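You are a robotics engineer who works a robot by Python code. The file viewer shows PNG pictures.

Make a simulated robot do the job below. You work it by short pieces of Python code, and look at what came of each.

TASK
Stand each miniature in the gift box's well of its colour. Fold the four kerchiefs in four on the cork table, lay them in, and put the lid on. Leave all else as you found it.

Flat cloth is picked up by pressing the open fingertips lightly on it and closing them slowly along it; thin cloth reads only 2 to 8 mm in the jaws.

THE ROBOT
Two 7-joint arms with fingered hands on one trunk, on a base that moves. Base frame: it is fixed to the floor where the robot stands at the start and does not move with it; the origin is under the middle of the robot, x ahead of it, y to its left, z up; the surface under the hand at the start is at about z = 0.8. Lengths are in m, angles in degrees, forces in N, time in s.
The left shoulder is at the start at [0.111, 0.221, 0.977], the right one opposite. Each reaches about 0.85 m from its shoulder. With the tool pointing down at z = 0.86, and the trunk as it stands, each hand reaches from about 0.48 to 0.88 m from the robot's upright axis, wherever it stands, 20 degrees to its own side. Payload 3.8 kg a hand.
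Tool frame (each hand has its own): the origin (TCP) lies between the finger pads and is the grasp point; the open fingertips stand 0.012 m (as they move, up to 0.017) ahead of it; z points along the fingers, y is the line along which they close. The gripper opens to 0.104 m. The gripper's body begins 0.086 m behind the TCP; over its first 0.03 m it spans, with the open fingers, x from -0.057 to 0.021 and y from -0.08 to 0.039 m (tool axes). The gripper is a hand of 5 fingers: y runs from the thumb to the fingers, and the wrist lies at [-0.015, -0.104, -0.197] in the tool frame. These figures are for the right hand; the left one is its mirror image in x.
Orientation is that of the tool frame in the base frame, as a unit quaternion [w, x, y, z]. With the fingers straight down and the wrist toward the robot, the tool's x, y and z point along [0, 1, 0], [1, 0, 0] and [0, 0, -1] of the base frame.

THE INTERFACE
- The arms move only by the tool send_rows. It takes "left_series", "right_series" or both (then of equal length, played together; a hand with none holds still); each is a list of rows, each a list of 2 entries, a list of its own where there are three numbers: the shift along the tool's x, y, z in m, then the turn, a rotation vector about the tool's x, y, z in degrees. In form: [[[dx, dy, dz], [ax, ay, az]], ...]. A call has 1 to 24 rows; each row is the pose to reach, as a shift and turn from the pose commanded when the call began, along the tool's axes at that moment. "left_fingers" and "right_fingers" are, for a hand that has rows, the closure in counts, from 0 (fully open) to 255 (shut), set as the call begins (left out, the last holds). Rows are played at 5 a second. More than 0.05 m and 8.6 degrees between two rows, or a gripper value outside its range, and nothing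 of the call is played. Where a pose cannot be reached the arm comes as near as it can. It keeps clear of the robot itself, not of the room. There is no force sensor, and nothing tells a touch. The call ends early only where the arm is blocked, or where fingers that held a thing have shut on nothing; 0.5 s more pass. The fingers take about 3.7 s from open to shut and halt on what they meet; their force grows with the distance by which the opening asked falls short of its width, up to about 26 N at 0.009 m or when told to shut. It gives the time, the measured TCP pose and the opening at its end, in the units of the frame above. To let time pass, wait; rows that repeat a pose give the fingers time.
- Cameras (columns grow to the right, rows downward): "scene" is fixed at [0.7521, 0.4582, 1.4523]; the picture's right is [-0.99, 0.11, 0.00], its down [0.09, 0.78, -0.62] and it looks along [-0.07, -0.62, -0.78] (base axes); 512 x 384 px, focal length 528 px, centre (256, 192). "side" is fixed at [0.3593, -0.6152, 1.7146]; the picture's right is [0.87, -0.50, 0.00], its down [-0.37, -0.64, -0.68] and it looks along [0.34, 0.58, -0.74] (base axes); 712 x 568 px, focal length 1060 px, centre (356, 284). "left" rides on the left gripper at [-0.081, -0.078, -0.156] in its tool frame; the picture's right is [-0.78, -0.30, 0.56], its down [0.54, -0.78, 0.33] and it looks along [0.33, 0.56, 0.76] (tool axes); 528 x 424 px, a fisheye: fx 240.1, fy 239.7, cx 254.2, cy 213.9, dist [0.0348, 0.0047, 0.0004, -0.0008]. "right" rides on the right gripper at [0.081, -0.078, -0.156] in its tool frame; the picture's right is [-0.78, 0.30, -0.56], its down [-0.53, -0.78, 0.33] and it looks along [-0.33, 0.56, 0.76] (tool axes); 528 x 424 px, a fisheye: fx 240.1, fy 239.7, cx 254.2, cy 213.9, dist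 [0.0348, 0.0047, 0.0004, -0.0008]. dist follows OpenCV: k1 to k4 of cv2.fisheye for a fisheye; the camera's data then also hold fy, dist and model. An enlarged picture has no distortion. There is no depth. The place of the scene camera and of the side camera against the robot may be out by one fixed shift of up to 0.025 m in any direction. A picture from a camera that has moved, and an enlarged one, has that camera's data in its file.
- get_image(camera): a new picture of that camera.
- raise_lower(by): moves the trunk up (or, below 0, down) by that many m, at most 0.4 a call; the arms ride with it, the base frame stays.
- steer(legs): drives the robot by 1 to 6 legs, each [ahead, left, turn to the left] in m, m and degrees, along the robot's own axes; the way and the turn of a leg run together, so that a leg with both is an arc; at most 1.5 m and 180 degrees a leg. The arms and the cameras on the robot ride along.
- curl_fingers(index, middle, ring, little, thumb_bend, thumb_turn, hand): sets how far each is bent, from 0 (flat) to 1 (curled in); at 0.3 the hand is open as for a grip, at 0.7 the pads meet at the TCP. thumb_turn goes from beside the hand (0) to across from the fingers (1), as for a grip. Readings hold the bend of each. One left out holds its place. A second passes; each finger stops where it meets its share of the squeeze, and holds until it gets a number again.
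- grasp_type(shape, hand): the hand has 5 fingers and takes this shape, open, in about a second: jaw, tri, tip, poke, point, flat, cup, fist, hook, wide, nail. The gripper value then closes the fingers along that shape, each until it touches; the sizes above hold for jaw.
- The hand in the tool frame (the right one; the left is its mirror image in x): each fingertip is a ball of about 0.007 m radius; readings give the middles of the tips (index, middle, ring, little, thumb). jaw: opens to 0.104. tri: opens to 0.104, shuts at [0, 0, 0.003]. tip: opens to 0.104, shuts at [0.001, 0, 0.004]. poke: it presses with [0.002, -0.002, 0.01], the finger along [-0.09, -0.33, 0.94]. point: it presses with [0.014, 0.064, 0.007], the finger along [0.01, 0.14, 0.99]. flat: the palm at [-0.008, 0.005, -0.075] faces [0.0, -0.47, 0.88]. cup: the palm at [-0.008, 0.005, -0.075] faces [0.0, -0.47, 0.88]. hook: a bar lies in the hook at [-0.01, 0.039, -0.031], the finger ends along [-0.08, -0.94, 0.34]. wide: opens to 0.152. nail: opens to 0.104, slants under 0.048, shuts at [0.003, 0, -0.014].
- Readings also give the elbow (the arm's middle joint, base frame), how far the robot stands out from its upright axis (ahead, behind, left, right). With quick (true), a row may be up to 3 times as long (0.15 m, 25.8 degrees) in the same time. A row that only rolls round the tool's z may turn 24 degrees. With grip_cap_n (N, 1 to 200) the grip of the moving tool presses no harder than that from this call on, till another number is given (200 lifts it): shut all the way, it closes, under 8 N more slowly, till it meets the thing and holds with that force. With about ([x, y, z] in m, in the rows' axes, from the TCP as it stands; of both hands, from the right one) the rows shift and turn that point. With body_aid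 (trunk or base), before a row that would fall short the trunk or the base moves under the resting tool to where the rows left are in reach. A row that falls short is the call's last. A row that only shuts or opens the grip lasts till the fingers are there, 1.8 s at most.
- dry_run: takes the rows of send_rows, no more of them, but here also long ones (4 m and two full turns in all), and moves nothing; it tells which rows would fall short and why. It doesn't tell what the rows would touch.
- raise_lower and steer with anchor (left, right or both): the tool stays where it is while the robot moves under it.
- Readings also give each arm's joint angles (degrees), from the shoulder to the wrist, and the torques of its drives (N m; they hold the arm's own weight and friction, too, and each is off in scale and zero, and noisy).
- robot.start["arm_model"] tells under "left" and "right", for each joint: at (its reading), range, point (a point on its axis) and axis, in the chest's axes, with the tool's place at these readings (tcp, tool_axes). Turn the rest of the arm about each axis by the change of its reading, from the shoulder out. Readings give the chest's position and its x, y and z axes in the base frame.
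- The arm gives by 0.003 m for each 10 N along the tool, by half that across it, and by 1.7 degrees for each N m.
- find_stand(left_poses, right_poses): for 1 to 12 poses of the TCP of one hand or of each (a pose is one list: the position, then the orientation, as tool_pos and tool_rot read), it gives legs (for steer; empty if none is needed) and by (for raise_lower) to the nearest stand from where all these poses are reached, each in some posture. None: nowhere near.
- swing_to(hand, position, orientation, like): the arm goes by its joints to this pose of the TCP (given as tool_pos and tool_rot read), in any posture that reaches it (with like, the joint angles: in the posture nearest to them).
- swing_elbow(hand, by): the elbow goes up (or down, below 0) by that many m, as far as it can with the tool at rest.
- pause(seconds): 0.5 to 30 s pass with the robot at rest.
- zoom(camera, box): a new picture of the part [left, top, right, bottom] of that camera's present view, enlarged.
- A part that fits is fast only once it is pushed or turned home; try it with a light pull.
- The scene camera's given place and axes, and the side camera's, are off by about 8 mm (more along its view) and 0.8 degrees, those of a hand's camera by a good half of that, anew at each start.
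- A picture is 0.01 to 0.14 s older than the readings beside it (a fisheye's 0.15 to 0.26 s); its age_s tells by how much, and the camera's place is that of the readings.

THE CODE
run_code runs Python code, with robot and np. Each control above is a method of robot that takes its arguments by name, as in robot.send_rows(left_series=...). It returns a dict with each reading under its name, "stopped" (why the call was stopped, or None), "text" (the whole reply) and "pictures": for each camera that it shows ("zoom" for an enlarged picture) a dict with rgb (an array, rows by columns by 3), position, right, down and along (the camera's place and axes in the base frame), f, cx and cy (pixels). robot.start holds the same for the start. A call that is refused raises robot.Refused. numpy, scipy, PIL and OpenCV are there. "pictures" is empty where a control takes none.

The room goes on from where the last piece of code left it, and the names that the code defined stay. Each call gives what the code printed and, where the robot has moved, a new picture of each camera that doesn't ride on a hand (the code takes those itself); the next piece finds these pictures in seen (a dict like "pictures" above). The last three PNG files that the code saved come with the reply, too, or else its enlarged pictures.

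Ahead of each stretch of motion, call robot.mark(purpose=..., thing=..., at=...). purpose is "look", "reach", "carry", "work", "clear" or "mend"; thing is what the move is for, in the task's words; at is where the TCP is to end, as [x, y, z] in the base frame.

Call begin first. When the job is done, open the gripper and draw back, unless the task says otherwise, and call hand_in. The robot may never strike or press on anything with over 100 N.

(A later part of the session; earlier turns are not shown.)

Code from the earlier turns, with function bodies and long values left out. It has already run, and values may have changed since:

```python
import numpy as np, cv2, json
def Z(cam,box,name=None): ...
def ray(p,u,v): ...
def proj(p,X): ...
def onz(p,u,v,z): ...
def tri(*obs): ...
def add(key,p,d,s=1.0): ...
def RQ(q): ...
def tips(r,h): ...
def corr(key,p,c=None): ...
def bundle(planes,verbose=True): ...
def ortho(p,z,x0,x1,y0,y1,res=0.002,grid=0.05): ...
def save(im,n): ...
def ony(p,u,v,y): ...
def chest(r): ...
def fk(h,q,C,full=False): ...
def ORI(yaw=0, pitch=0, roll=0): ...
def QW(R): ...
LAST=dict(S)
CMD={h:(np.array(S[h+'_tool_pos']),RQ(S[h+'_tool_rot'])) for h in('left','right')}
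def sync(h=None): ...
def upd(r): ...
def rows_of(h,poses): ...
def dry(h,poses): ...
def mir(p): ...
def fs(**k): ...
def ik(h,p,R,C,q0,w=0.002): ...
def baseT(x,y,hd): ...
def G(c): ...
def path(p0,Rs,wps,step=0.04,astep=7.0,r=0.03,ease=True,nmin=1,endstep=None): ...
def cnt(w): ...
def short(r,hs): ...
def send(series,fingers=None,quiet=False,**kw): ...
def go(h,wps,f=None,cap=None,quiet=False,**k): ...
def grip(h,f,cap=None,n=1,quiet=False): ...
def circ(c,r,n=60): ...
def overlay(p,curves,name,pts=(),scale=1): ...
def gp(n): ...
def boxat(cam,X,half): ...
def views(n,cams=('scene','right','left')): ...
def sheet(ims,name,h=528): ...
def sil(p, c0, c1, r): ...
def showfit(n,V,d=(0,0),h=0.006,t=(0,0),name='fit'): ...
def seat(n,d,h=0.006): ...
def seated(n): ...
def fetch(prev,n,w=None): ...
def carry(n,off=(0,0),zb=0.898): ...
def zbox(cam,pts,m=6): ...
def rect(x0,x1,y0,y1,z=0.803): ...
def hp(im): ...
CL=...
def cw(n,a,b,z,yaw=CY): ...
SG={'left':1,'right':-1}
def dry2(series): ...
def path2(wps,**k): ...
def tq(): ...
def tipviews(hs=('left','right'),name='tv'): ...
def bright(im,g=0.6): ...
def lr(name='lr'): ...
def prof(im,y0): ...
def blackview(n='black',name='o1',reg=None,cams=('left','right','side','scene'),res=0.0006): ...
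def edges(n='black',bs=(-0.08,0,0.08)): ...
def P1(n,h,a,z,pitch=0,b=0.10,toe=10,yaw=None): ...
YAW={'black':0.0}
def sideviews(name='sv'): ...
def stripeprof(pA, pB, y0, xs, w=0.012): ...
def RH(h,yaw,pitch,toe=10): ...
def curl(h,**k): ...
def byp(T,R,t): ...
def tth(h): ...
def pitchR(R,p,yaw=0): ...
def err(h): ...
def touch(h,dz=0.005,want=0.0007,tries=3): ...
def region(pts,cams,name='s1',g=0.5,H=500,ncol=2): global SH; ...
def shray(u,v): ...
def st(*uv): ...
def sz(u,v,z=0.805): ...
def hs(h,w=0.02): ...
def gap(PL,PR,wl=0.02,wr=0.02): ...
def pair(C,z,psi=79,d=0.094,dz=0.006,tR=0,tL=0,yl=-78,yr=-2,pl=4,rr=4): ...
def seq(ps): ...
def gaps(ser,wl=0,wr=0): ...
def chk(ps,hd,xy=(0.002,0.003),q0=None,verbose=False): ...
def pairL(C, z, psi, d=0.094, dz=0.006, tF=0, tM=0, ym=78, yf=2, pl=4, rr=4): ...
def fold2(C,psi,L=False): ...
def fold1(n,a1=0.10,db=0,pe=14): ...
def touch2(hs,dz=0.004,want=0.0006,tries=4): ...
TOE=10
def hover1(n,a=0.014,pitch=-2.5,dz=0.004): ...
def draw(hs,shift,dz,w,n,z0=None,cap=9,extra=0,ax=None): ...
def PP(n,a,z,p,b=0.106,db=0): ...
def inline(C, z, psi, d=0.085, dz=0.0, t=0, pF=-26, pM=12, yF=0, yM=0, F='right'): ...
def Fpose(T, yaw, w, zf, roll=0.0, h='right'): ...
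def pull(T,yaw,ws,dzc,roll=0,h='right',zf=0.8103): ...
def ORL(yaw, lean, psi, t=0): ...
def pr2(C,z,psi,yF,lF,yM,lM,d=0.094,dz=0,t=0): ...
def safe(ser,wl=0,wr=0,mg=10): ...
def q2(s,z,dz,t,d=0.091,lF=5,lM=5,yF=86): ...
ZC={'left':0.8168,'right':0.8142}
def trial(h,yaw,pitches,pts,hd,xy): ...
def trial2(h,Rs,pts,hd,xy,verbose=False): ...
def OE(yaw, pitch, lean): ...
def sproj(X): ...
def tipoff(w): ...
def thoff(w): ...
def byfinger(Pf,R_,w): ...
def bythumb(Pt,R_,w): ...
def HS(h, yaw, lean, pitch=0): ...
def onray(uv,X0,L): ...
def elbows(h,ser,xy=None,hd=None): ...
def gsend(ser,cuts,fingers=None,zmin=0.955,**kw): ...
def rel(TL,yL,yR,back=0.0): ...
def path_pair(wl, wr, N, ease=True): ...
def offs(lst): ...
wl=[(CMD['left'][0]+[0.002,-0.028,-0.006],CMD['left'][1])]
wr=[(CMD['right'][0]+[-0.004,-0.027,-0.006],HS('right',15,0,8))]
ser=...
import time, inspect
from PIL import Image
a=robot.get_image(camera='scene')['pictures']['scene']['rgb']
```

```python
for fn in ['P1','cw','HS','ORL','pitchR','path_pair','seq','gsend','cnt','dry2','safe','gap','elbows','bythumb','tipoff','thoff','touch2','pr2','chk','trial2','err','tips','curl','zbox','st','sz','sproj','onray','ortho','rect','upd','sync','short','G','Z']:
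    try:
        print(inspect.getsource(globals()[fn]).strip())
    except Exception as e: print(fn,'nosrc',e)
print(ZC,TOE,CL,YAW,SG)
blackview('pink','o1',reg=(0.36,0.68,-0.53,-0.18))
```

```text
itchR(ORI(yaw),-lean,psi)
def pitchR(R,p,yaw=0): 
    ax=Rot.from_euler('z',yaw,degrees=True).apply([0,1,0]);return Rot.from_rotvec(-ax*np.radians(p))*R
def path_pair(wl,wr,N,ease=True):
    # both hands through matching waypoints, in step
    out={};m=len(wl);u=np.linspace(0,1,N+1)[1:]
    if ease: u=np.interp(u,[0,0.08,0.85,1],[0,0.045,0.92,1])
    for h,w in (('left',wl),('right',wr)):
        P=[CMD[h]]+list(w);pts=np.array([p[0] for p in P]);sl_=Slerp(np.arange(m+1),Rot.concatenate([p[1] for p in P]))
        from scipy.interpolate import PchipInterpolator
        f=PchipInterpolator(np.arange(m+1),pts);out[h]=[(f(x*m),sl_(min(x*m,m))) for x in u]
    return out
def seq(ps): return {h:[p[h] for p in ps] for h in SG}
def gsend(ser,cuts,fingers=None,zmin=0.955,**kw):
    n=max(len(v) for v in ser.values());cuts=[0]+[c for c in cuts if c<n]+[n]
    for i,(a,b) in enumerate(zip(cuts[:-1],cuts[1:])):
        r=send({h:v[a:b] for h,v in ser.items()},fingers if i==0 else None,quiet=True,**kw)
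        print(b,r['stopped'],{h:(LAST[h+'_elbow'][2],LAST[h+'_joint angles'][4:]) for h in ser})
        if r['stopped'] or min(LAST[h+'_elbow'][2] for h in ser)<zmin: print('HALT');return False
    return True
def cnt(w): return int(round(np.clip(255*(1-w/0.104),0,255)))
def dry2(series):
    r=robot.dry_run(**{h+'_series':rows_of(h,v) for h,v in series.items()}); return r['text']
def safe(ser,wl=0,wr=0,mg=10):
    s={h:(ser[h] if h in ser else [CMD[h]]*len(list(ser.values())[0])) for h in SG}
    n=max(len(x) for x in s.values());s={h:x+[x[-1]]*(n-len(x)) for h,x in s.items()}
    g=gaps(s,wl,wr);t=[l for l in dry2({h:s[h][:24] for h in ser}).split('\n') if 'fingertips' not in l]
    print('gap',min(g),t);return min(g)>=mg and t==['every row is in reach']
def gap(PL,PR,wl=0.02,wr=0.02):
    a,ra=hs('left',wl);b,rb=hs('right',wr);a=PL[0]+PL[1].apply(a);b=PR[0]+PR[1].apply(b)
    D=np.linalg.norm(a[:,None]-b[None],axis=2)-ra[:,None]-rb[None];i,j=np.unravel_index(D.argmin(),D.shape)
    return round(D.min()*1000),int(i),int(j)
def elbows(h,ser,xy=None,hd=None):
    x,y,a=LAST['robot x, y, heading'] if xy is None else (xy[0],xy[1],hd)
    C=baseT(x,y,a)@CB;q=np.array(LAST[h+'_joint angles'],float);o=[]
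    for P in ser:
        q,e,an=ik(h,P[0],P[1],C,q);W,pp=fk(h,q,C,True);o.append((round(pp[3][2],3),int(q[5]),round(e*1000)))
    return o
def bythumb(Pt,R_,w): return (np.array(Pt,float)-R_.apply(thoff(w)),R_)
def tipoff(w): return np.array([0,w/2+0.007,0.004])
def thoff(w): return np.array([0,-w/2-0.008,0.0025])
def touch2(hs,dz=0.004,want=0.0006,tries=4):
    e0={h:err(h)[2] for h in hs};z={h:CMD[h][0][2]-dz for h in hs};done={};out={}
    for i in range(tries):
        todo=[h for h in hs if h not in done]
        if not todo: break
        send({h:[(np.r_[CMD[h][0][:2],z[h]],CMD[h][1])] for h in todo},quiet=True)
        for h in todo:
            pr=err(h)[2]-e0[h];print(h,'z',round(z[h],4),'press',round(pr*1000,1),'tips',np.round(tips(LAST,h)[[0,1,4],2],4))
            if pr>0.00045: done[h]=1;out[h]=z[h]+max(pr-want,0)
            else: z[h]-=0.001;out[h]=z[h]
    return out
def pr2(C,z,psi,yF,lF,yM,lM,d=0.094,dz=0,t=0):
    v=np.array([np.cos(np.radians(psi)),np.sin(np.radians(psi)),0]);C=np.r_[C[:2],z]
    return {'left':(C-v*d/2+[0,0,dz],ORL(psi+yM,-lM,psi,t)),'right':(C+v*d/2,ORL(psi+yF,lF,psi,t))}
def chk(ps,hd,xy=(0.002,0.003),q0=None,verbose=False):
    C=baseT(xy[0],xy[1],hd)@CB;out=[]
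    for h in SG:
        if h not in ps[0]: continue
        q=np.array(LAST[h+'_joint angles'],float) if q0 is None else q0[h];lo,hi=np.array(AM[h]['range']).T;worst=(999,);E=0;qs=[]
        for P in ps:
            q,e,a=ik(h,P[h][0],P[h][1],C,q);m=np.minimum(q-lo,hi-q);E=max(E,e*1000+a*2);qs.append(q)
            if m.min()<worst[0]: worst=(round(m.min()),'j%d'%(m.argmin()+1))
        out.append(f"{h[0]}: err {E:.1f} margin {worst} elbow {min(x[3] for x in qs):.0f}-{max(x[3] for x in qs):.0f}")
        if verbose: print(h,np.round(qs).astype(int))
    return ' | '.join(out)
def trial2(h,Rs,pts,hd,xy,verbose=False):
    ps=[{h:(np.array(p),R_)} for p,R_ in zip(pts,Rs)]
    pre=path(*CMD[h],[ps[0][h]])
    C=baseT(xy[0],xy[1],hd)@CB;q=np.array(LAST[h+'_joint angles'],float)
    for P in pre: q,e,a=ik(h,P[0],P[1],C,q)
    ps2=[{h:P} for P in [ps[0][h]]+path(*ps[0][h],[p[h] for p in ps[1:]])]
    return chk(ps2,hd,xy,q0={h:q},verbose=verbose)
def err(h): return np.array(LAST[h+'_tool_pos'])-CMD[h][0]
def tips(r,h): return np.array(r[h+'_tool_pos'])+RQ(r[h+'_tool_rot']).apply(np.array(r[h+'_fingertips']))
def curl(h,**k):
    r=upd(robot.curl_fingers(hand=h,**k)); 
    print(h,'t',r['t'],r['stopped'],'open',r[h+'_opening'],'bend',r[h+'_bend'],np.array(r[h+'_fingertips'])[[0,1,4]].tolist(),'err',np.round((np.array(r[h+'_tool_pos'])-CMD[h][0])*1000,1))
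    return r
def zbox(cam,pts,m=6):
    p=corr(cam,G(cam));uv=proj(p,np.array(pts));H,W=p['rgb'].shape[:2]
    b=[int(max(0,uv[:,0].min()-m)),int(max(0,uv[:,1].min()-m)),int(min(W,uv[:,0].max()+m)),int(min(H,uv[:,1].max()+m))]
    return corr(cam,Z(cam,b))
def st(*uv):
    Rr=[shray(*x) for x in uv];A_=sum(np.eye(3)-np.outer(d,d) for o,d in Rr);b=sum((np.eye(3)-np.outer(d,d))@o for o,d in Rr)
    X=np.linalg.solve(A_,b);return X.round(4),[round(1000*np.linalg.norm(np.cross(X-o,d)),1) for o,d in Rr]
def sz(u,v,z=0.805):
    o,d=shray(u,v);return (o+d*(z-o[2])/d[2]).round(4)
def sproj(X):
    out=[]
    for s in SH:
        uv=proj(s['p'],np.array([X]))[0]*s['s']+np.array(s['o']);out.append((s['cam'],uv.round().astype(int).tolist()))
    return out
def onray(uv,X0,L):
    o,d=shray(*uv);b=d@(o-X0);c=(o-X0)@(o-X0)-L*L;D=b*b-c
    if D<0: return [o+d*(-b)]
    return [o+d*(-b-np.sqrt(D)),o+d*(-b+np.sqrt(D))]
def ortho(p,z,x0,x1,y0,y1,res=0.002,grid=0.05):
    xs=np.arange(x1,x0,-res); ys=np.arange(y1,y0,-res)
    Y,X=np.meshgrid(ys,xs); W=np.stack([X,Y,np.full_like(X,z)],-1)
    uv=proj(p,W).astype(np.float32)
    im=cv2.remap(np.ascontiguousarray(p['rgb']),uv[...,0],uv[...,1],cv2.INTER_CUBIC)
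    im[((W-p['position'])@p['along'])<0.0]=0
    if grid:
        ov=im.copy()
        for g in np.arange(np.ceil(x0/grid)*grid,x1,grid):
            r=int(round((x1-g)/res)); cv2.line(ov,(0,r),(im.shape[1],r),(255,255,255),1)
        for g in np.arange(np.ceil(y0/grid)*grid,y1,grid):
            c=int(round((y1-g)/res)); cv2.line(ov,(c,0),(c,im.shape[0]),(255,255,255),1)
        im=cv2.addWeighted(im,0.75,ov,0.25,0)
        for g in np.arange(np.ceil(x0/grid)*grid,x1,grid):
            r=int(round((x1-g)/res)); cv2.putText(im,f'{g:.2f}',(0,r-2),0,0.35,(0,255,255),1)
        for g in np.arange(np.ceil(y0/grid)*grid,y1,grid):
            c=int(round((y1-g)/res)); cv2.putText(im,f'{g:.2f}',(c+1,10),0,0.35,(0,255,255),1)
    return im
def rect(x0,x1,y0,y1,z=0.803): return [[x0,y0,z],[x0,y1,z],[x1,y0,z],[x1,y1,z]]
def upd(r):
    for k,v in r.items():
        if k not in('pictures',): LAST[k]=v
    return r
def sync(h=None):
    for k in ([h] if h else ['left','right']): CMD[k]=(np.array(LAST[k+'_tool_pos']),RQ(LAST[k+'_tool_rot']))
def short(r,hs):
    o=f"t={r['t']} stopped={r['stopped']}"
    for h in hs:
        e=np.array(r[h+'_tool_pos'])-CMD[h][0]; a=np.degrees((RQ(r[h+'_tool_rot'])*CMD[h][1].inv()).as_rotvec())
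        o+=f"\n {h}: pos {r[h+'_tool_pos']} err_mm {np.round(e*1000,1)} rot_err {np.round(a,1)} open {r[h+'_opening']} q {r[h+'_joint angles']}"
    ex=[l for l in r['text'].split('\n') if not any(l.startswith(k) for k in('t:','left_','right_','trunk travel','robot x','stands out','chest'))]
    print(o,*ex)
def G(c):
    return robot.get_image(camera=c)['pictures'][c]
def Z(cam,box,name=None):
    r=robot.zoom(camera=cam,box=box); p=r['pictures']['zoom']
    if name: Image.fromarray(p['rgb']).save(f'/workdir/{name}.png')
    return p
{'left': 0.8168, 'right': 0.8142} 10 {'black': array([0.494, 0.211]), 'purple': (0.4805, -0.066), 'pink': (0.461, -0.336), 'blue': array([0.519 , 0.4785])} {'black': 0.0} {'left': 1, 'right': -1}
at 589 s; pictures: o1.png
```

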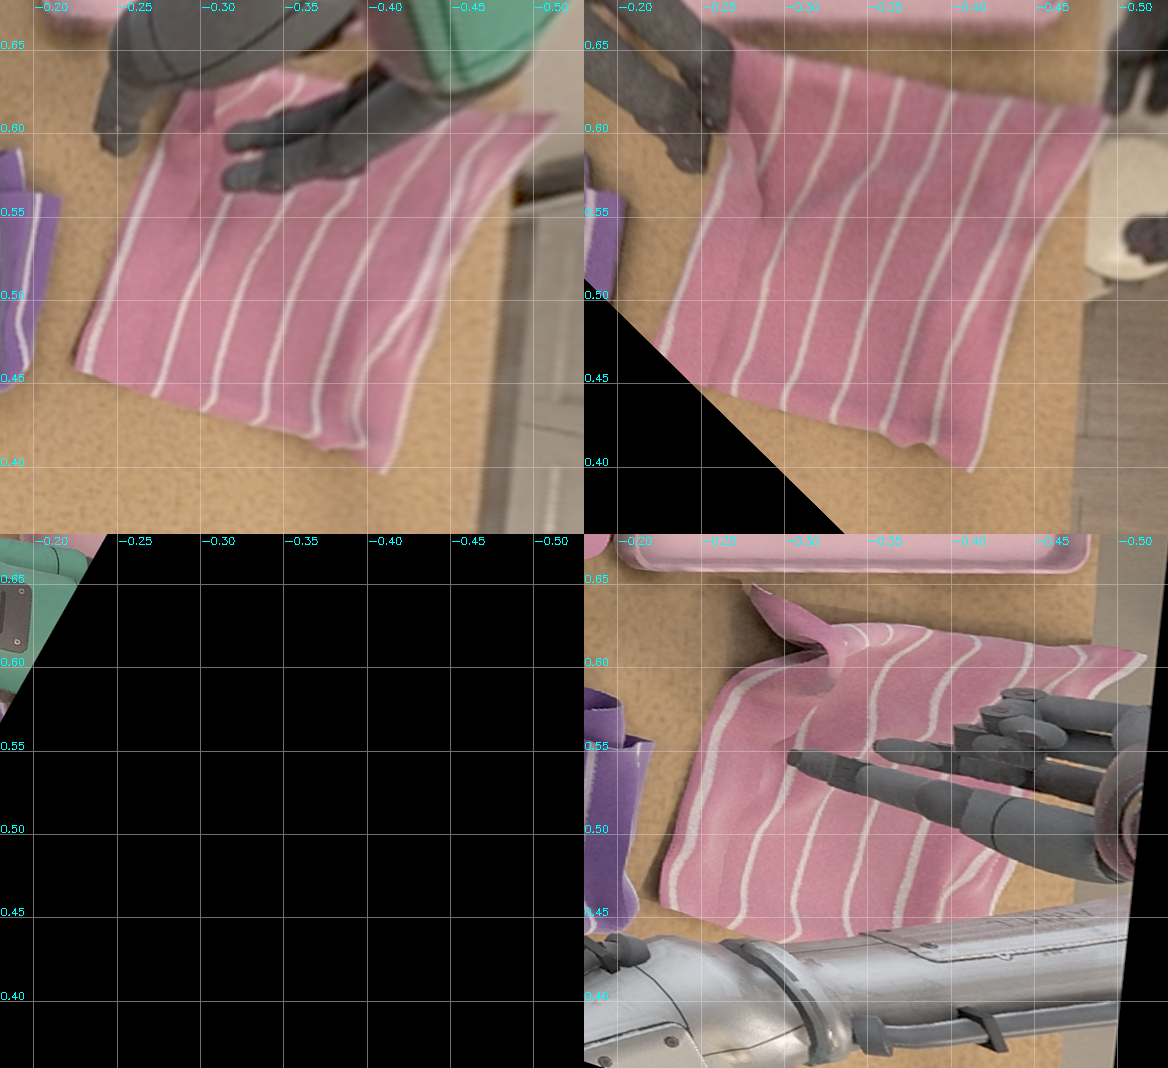

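```python
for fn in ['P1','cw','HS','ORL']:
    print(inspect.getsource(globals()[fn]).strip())
region([[0.43,-0.21,0.805],[0.43,-0.34,0.805],[0.66,-0.23,0.805],[0.66,-0.36,0.805],[0.63,-0.3,0.84]],['left','right','scene'],'s1',H=620)
```

```text
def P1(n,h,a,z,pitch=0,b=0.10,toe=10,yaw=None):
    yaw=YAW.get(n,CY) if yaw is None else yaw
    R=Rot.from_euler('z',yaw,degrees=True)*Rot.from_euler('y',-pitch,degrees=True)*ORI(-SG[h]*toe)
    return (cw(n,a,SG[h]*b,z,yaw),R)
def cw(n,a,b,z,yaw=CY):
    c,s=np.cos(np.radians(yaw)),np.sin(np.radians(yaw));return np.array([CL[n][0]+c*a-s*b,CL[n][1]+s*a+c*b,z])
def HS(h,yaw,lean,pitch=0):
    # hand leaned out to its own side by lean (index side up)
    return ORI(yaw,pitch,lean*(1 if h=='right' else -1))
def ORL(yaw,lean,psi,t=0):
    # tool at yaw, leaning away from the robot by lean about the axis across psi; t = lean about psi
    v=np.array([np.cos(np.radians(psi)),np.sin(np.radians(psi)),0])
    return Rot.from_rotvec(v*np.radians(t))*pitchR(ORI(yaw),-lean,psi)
at 589 s; pictures: s1.png
```

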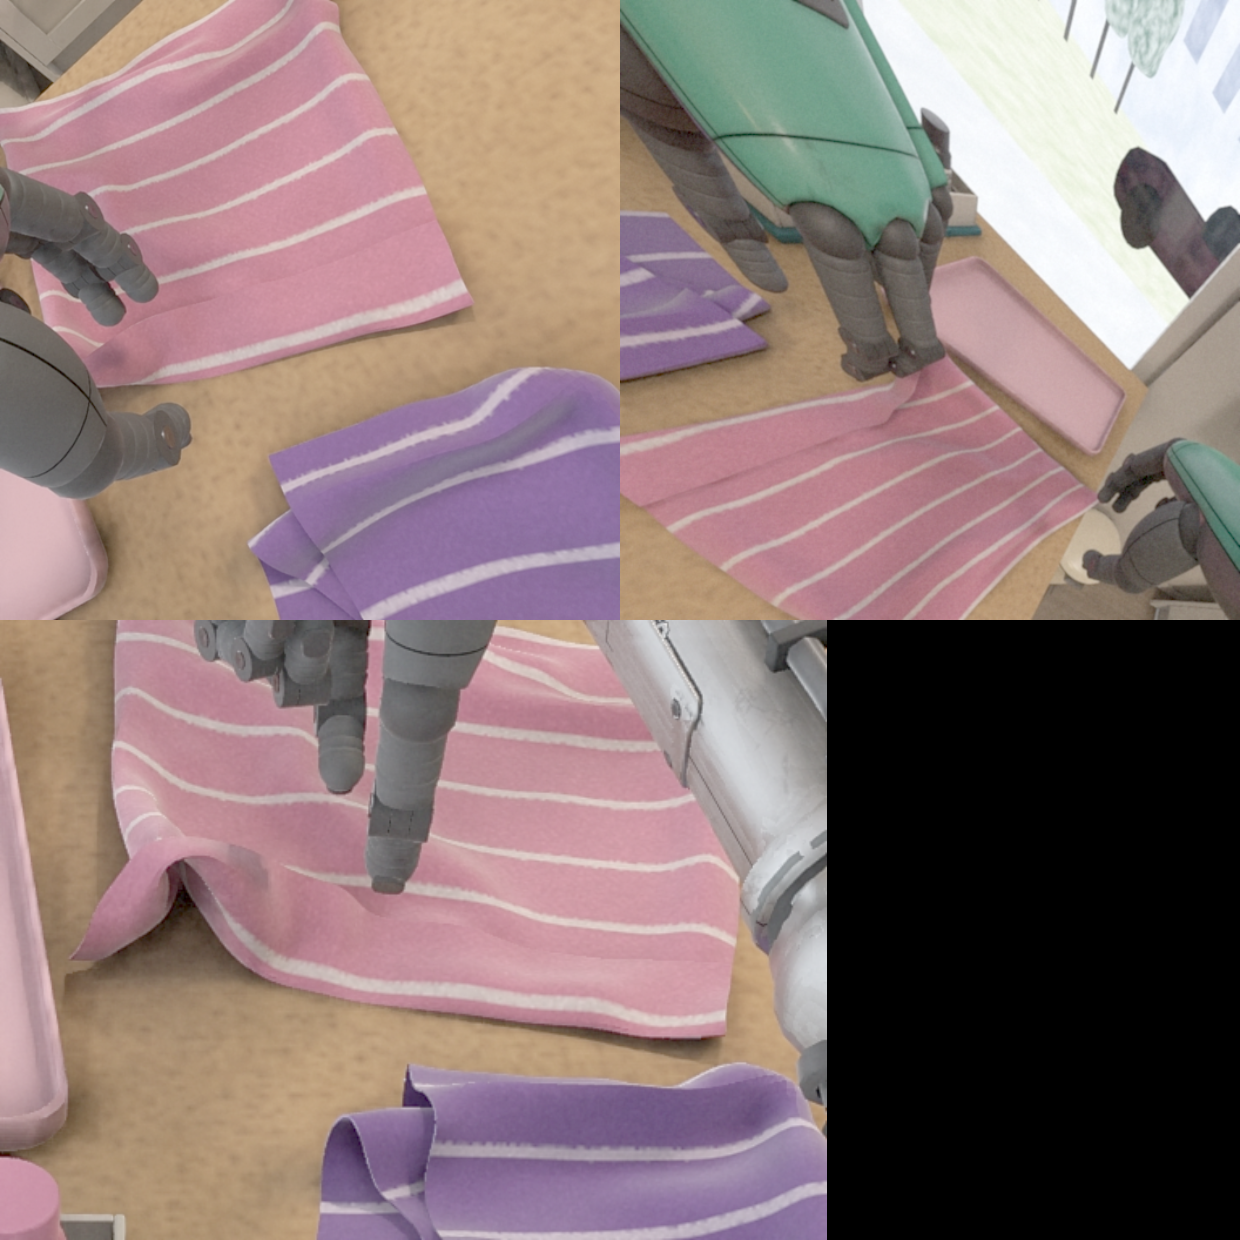

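```python
Rs=ORI(-102,-20,0);w=0.04
P0=np.array([0.508,-0.270,0.8135]);d=np.array([0.28,0.96,0])
a=byfinger(P0+[0,0,0.012],Rs,w);b=byfinger(P0,Rs,w)
s1=path(*CMD['left'],[a,b],step=0.03)
print(len(s1),safe({'left':s1},0.04,0.04),elbows('left',s1))
robot.mark(purpose='mend',thing='pink kerchief',at=b[0].tolist())
send({'left':s1})
print(np.round(tips(LAST,'left'),4),LAST['left_elbow'])
s2=[byfinger(P0+d*0.03*k/4+[0,0,-0.0003*k/4],Rs,w) for k in range(1,5)]
send({'left':s2})
print(np.round(tips(LAST,'left'),4))
region([[0.43,-0.18,0.805],[0.43,-0.34,0.805],[0.66,-0.2,0.805],[0.66,-0.36,0.805],[0.63,-0.3,0.84]],['left','right','scene'],'s1',H=560)
```

```text
gap 109 ['every row is in reach']
4 True [(np.float64(1.021), -75, 0), (np.float64(1.022), -78, 0), (np.float64(1.021), -79, 0), (np.float64(1.017), -78, 0)]
t=590.5 stopped=None
 left: pos [0.5122, -0.2462, 0.8261] err_mm [-0.8  0.3 -0.4] rot_err [-0.1  0.   0.1] open 0.0394 q [117.9, 27.7, -88.7, 82.5, 100.8, -79.1, -17.8] left joints allow a turn about the tool's z of: [60.0, -160.0]
[[ 0.4978 -0.2676  0.813 ]
 [ 0.5158 -0.271   0.8124]
 [ 0.5344 -0.2637  0.8798]
 [ 0.5449 -0.2673  0.887 ]
 [ 0.5179 -0.2195  0.833 ]] [0.4719, 0.103, 1.014]
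t=591.8 stopped=None
 left: pos [0.5209, -0.218, 0.8257] err_mm [-0.5 -0.3 -0.5] rot_err [-0.1  0.   0.1] open 0.039 q [117.9, 32.9, -89.1, 86.5, 101.4, -78.9, -19.1] left joints allow a turn about the tool's z of: [70.0, -170.0]
[[ 0.5065 -0.2394  0.8126]
 [ 0.5247 -0.2438  0.8124]
 [ 0.5431 -0.2355  0.8794]
 [ 0.5536 -0.2391  0.8866]
 [ 0.5266 -0.1913  0.8326]]
at 592 s; pictures: scene, side, s1.png
```

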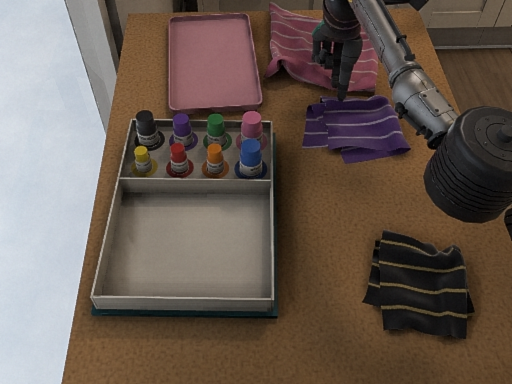

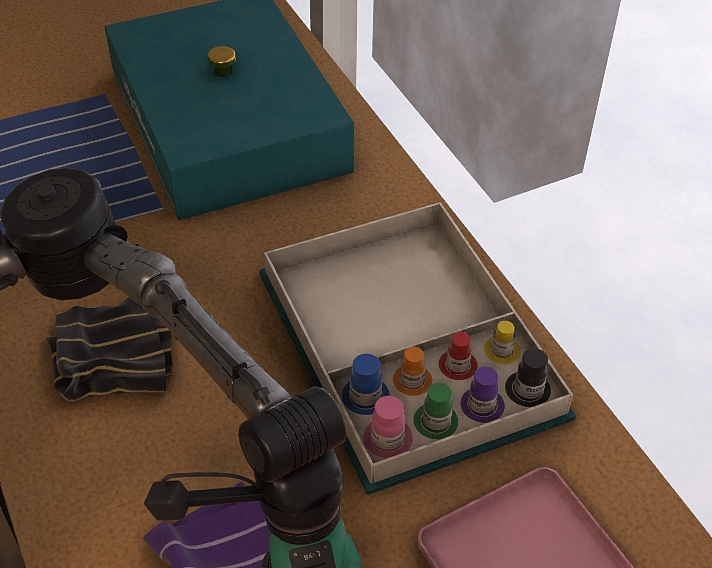

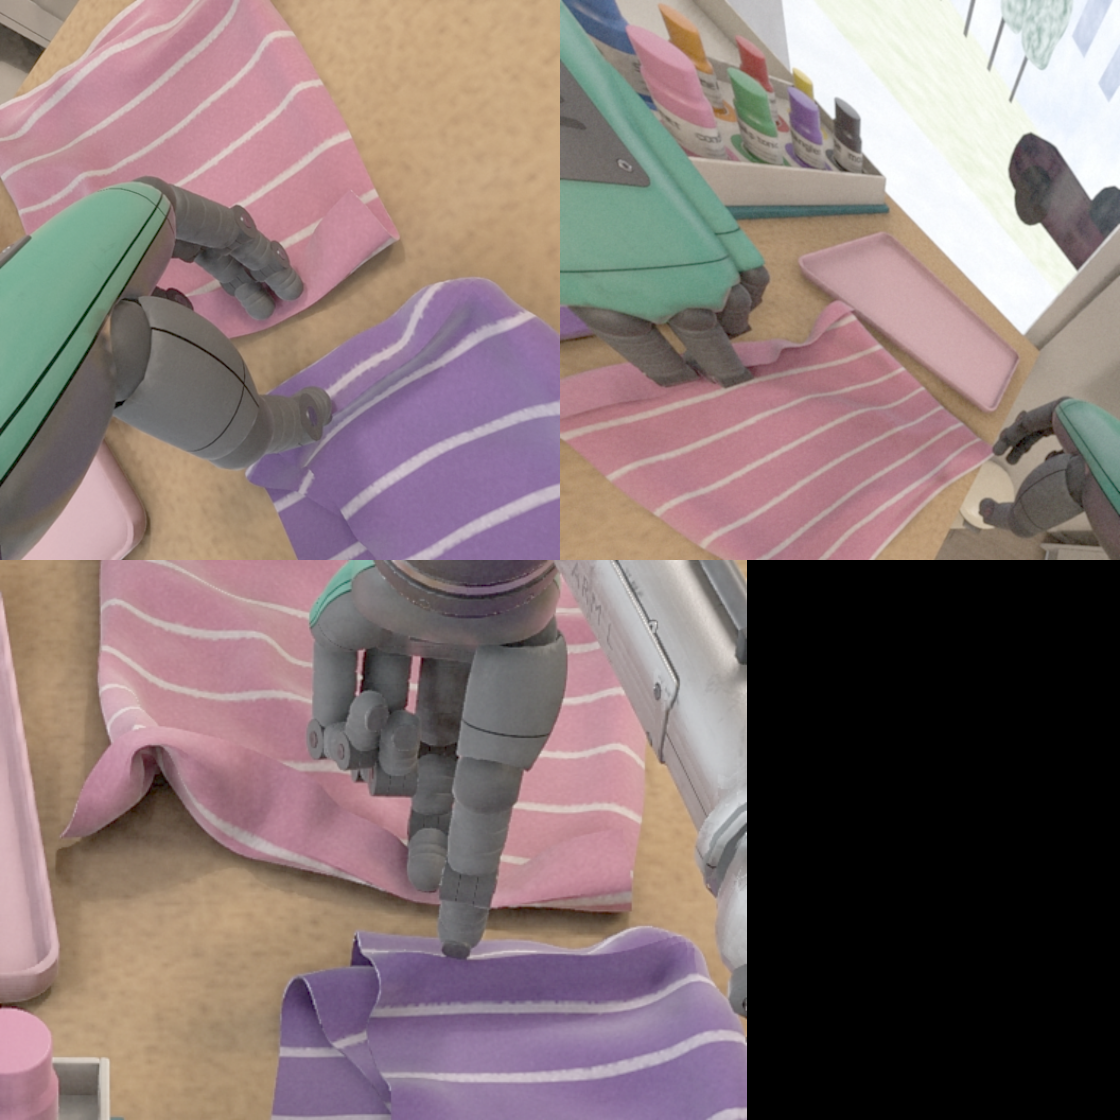

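```python
s2=[byfinger(P0+d*(0.03+0.027*k/4)+[0,0,-0.0003-0.0007*k/4],Rs,w) for k in range(1,5)]
send({'left':s2})
print(np.round(tips(LAST,'left'),4))
region([[0.43,-0.18,0.805],[0.43,-0.34,0.805],[0.66,-0.2,0.805],[0.66,-0.36,0.805],[0.63,-0.3,0.84]],['left','right','scene'],'s1',H=560)
```

```text
t=593.0 stopped=None
 left: pos [0.5286, -0.1917, 0.8253] err_mm [-0.4  0.1 -0.2] rot_err [-0.2  0.   0.1] open 0.039 q [117.4, 37.7, -88.5, 89.9, 101.3, -79.6, -20.4] left joints allow a turn about the tool's z of: [70.0, -180.0]
[[ 0.5142 -0.2131  0.8122]
 [ 0.5324 -0.2175  0.812 ]
 [ 0.5508 -0.2091  0.8791]
 [ 0.5613 -0.2126  0.8863]
 [ 0.5343 -0.165   0.8321]]
at 593 s; pictures: scene, side, s1.png
```

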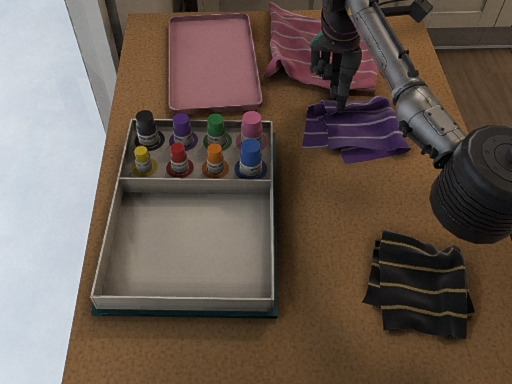

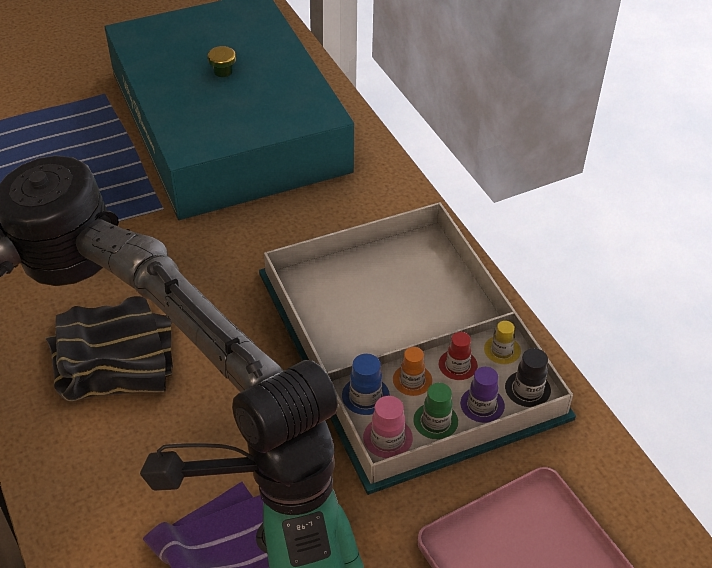

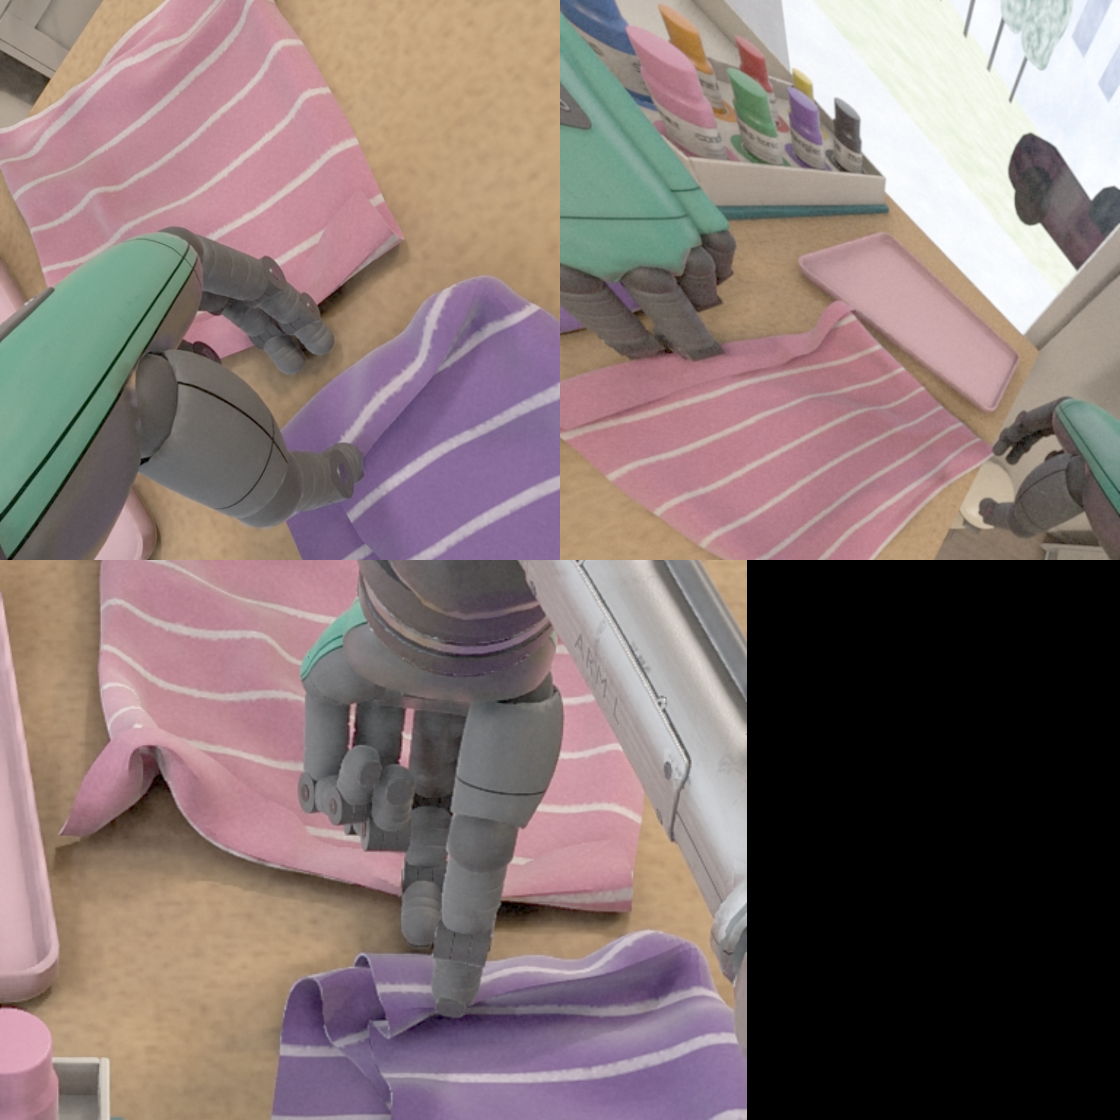

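```python
region([[0.52,-0.235,0.805],[0.52,-0.32,0.805],[0.66,-0.235,0.805],[0.66,-0.34,0.805],[0.62,-0.29,0.845]],['right','scene'],'s1',H=700,ncol=1,g=0.6)
```

```text
at 593 s; pictures: s1.png
```

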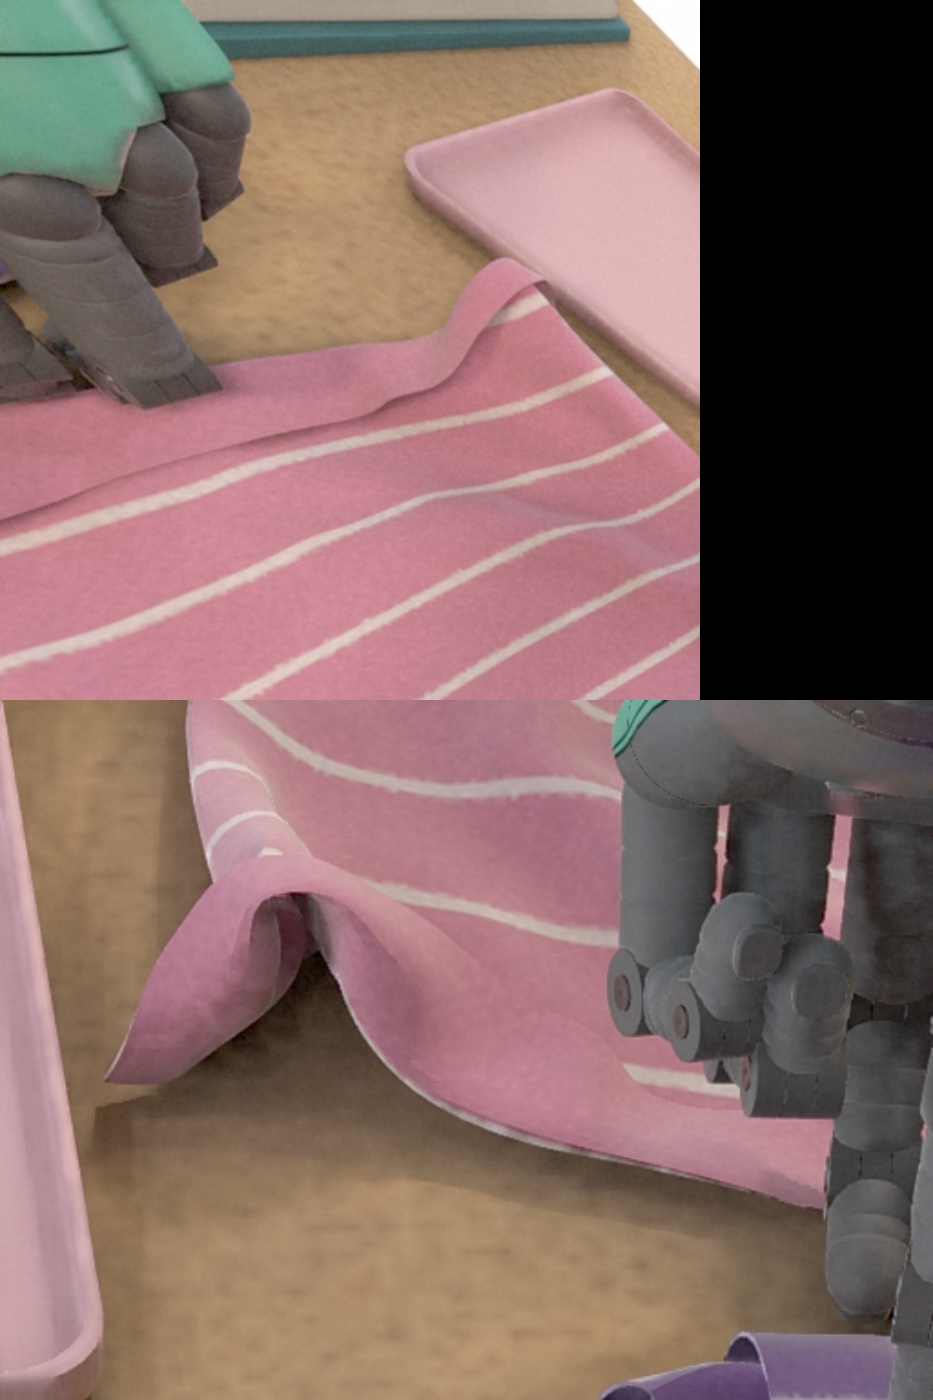

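```python
for uv in [(0,520),(100,487),(200,455),(300,428),(380,410),(440,380)]: print('edge',uv,sz(*uv,0.809))
for uv in [(0,545),(260,462),(440,425)]: print('s2',sz(*uv,0.806))
for uv in [(0,665),(250,575),(430,497)]: print('s3',sz(*uv,0.806))
for uv in [(230,360),(400,342)]: print('fold',sz(*uv,0.811))
for uv in [(630,1070),(735,1088)]: print('scene s2',sz(*uv,0.806))
for uv in [(400,1075),(500,1135),(650,1170),(820,1208)]: print('scene fold',sz(*uv,0.807))
for uv in [(610,935),(500,912),(380,892)]: print('scene s3',sz(*uv,0.806))
print('apex',st((505,260),(290,858)),'corner',sz(108,1082,0.808))
```

```text
edge (0, 520) [ 0.4828 -0.2463  0.809 ]
edge (100, 487) [ 0.5004 -0.2504  0.809 ]
edge (200, 455) [ 0.5209 -0.2555  0.809 ]
edge (300, 428) [ 0.544  -0.2628  0.809 ]
edge (380, 410) [ 0.5648 -0.2708  0.809 ]
edge (440, 380) [ 0.5889 -0.273   0.809 ]
s2 [ 0.4778 -0.2494  0.806 ]
s2 [ 0.5285 -0.2636  0.806 ]
s2 [ 0.5738 -0.2841  0.806 ]
s3 [ 0.4539 -0.2723  0.806 ]
s3 [ 0.4969 -0.2881  0.806 ]
s3 [ 0.5468 -0.3013  0.806 ]
fold [ 0.5515 -0.2373  0.811 ]
fold [ 0.5922 -0.2562  0.811 ]
scene s2 [ 0.5626 -0.2732  0.806 ]
scene s2 [ 0.5459 -0.2668  0.806 ]
scene fold [ 0.6015 -0.2749  0.807 ]
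scene fold [ 0.5872 -0.258   0.807 ]
scene fold [ 0.564  -0.2468  0.807 ]
scene fold [ 0.5379 -0.2346  0.807 ]
scene s3 [ 0.5599 -0.3086  0.806 ]
scene s3 [ 0.5777 -0.3168  0.806 ]
scene s3 [ 0.5975 -0.3243  0.806 ]
apex (array([ 0.6218, -0.2757,  0.8526]), [np.float64(0.0), np.float64(0.0)]) corner [ 0.6505 -0.2771  0.808 ]
at 593 s; pictures: none, as the robot has not moved
```

```python
P0=np.array([0.521,-0.272,0.8127]);d=np.array([0.25,0.968,0])
cur=CMD['left'][0]+Rs.apply(tipoff(w))
wp=[byfinger(cur+[0,-0.003,0.016],Rs,w),byfinger(P0+[0,0,0.016],Rs,w),byfinger(P0,Rs,w)]
robot.mark(purpose='mend',thing='pink kerchief',at=byfinger(P0+d*0.055,Rs,w)[0].tolist())
s1=path(*CMD['left'],wp,step=0.025,r=0.01)
s2=[byfinger(P0+d*0.036*k/6,Rs,w) for k in range(1,7)]
send({'left':s1+s2})
print(np.round(tips(LAST,'left'),4))
region([[0.43,-0.18,0.805],[0.43,-0.34,0.805],[0.66,-0.2,0.805],[0.66,-0.36,0.805],[0.63,-0.3,0.84]],['left','right','scene'],'s1',H=560)
```

```text
t=595.6 stopped=None
 left: pos [0.5346, -0.2136, 0.8259] err_mm [-0.4  0.1  0.2] rot_err [-0.1  0.   0.1] open 0.039 q [117.8, 33.1, -88.7, 84.3, 101.6, -79.7, -21.5] left joints allow a turn about the tool's z of: [70.0, -170.0]
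[[ 0.5202 -0.235   0.8128]
 [ 0.5384 -0.2394  0.8126]
 [ 0.5568 -0.2311  0.8796]
 [ 0.5673 -0.2347  0.8868]
 [ 0.5403 -0.1869  0.8328]]
at 596 s; pictures: scene, side, s1.png
```

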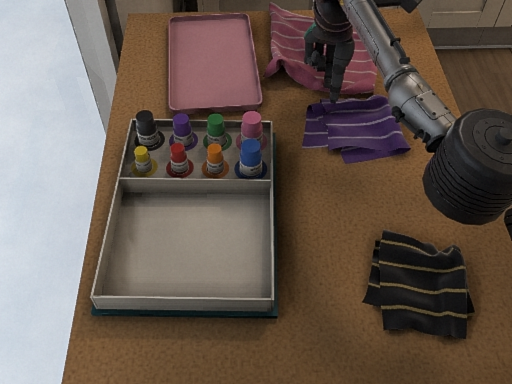

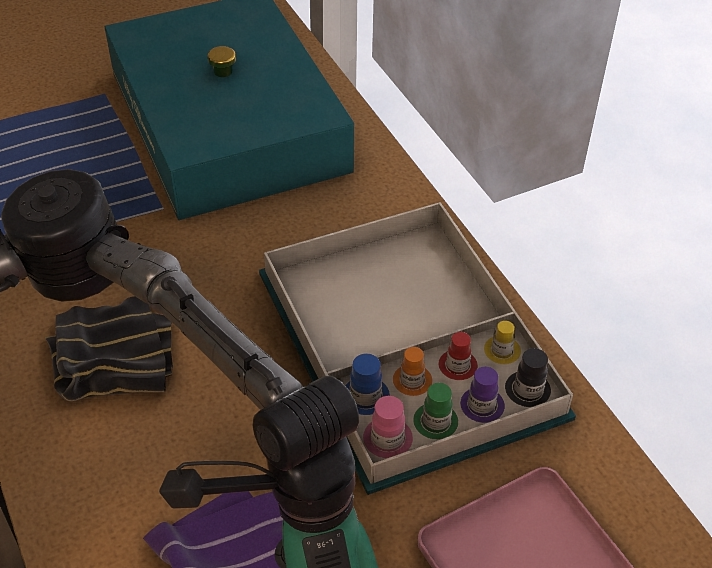

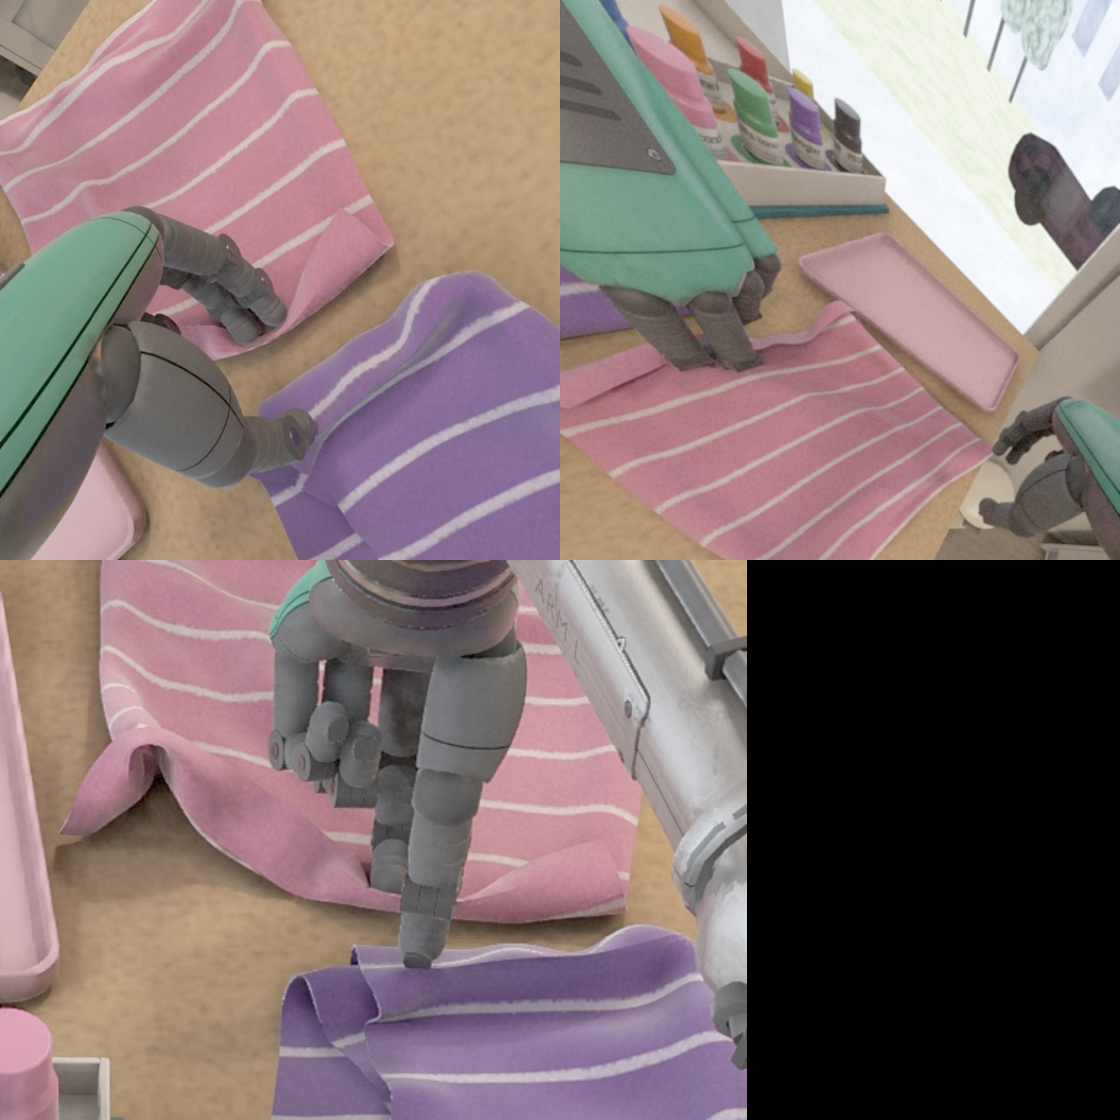

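```python
s2=[byfinger(P0+d*(0.036+0.02*k/4)+[0,0,-0.0004*k/4],Rs,w) for k in range(1,5)]
send({'left':s2})
print(np.round(tips(LAST,'left'),4))
region([[0.43,-0.18,0.805],[0.43,-0.34,0.805],[0.66,-0.2,0.805],[0.66,-0.36,0.805],[0.63,-0.3,0.84]],['left','right','scene'],'s1',H=560)
```

```text
t=597.2 stopped=None
 left: pos [0.5399, -0.1943, 0.8254] err_mm [-0.1  0.   0.1] rot_err [-0.2  0.   0.1] open 0.0398 q [117.4, 36.7, -88.2, 86.9, 101.5, -80.1, -22.3] left joints allow a turn about the tool's z of: [70.0, -180.0]
[[ 0.5273 -0.2169  0.8125]
 [ 0.5437 -0.2201  0.8121]
 [ 0.5621 -0.2117  0.8792]
 [ 0.5726 -0.2152  0.8864]
 [ 0.5456 -0.1676  0.8322]]
at 597 s; pictures: scene, side, s1.png
```

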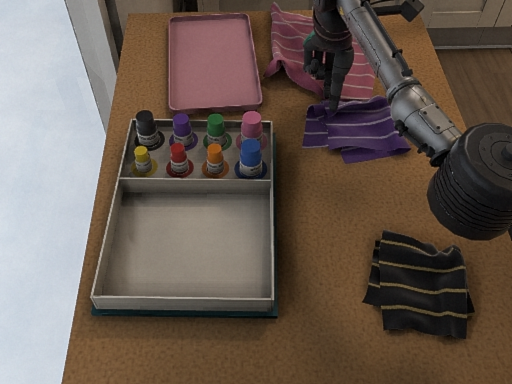

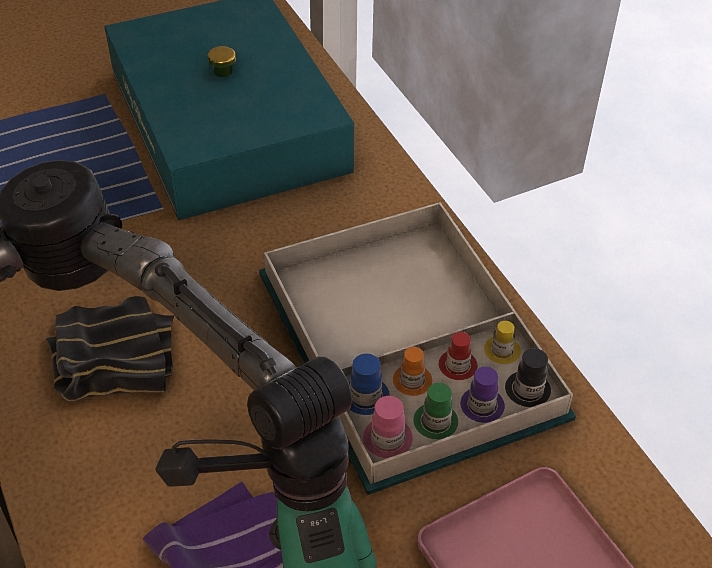

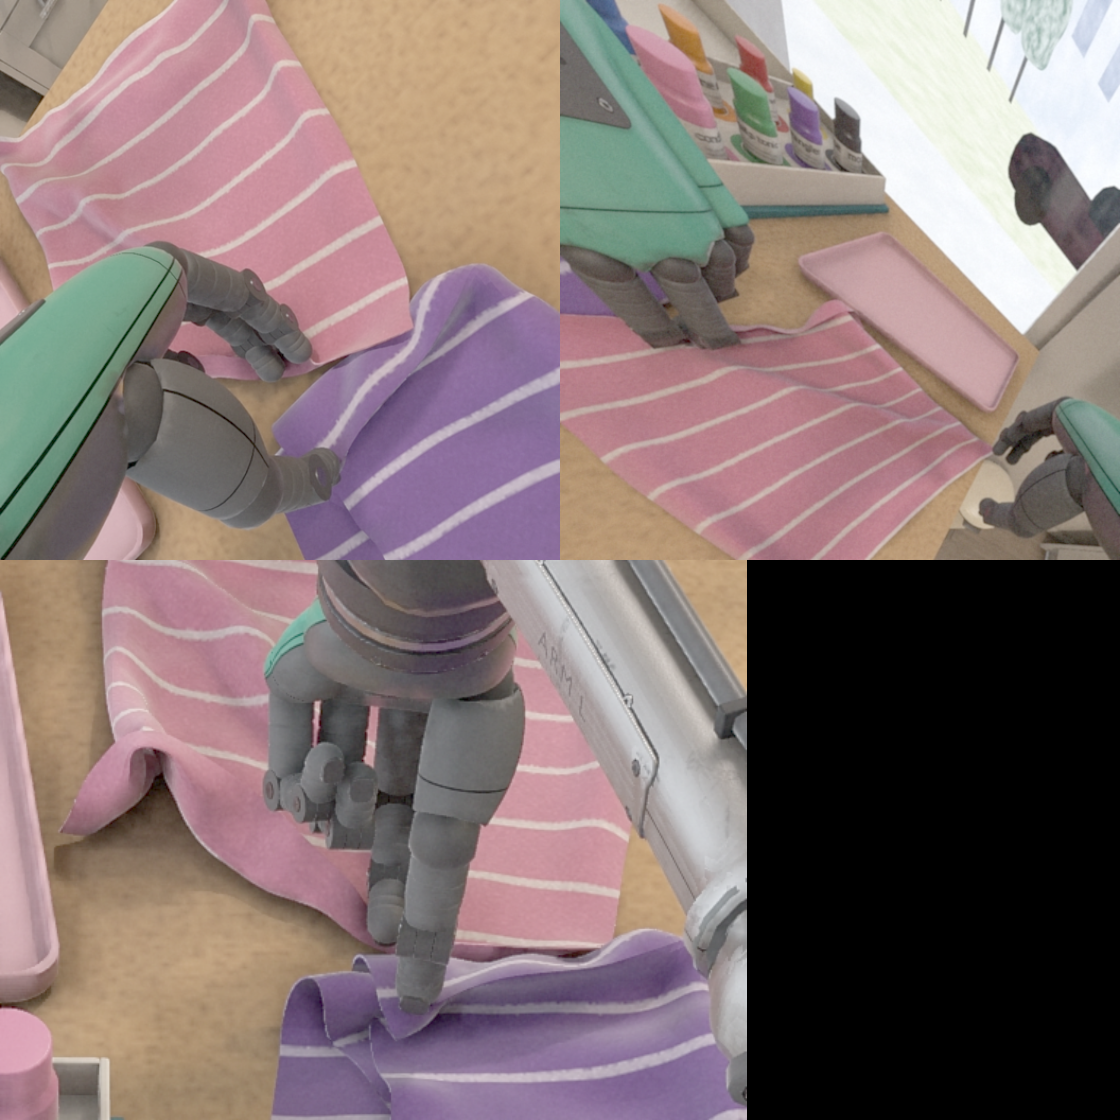

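```python
cur=CMD['left'][0]+Rs.apply(tipoff(w))
P1_=np.array([0.564,-0.272,0.826])
wp=[byfinger(cur+[0,-0.002,0.02],Rs,w),byfinger(P1_+[0,0,0.004],Rs,w),byfinger(P1_,Rs,w)]
robot.mark(purpose='mend',thing='pink kerchief',at=wp[-1][0].tolist())
send({'left':path(*CMD['left'],wp,step=0.025,r=0.01)})
print(np.round(tips(LAST,'left'),4))
region([[0.45,-0.18,0.805],[0.45,-0.34,0.805],[0.66,-0.2,0.805],[0.66,-0.36,0.805],[0.63,-0.3,0.84]],['left','right','scene'],'s1',H=560)
```

```text
t=598.6 stopped=None
 left: pos [0.5688, -0.2484, 0.8389] err_mm [-0.2  0.1 -0.1] rot_err [0.1 0.1 0. ] open 0.0386 q [118.2, 23.3, -88.2, 66.8, 102.8, -82.2, -28.9] left joints allow a turn about the tool's z of: [40.0, -160.0]
[[ 0.5546 -0.2703  0.8258]
 [ 0.5725 -0.2741  0.8255]
 [ 0.591  -0.2661  0.8926]
 [ 0.6015 -0.2697  0.8997]
 [ 0.5746 -0.2218  0.8459]]
at 599 s; pictures: scene, side, s1.png
```

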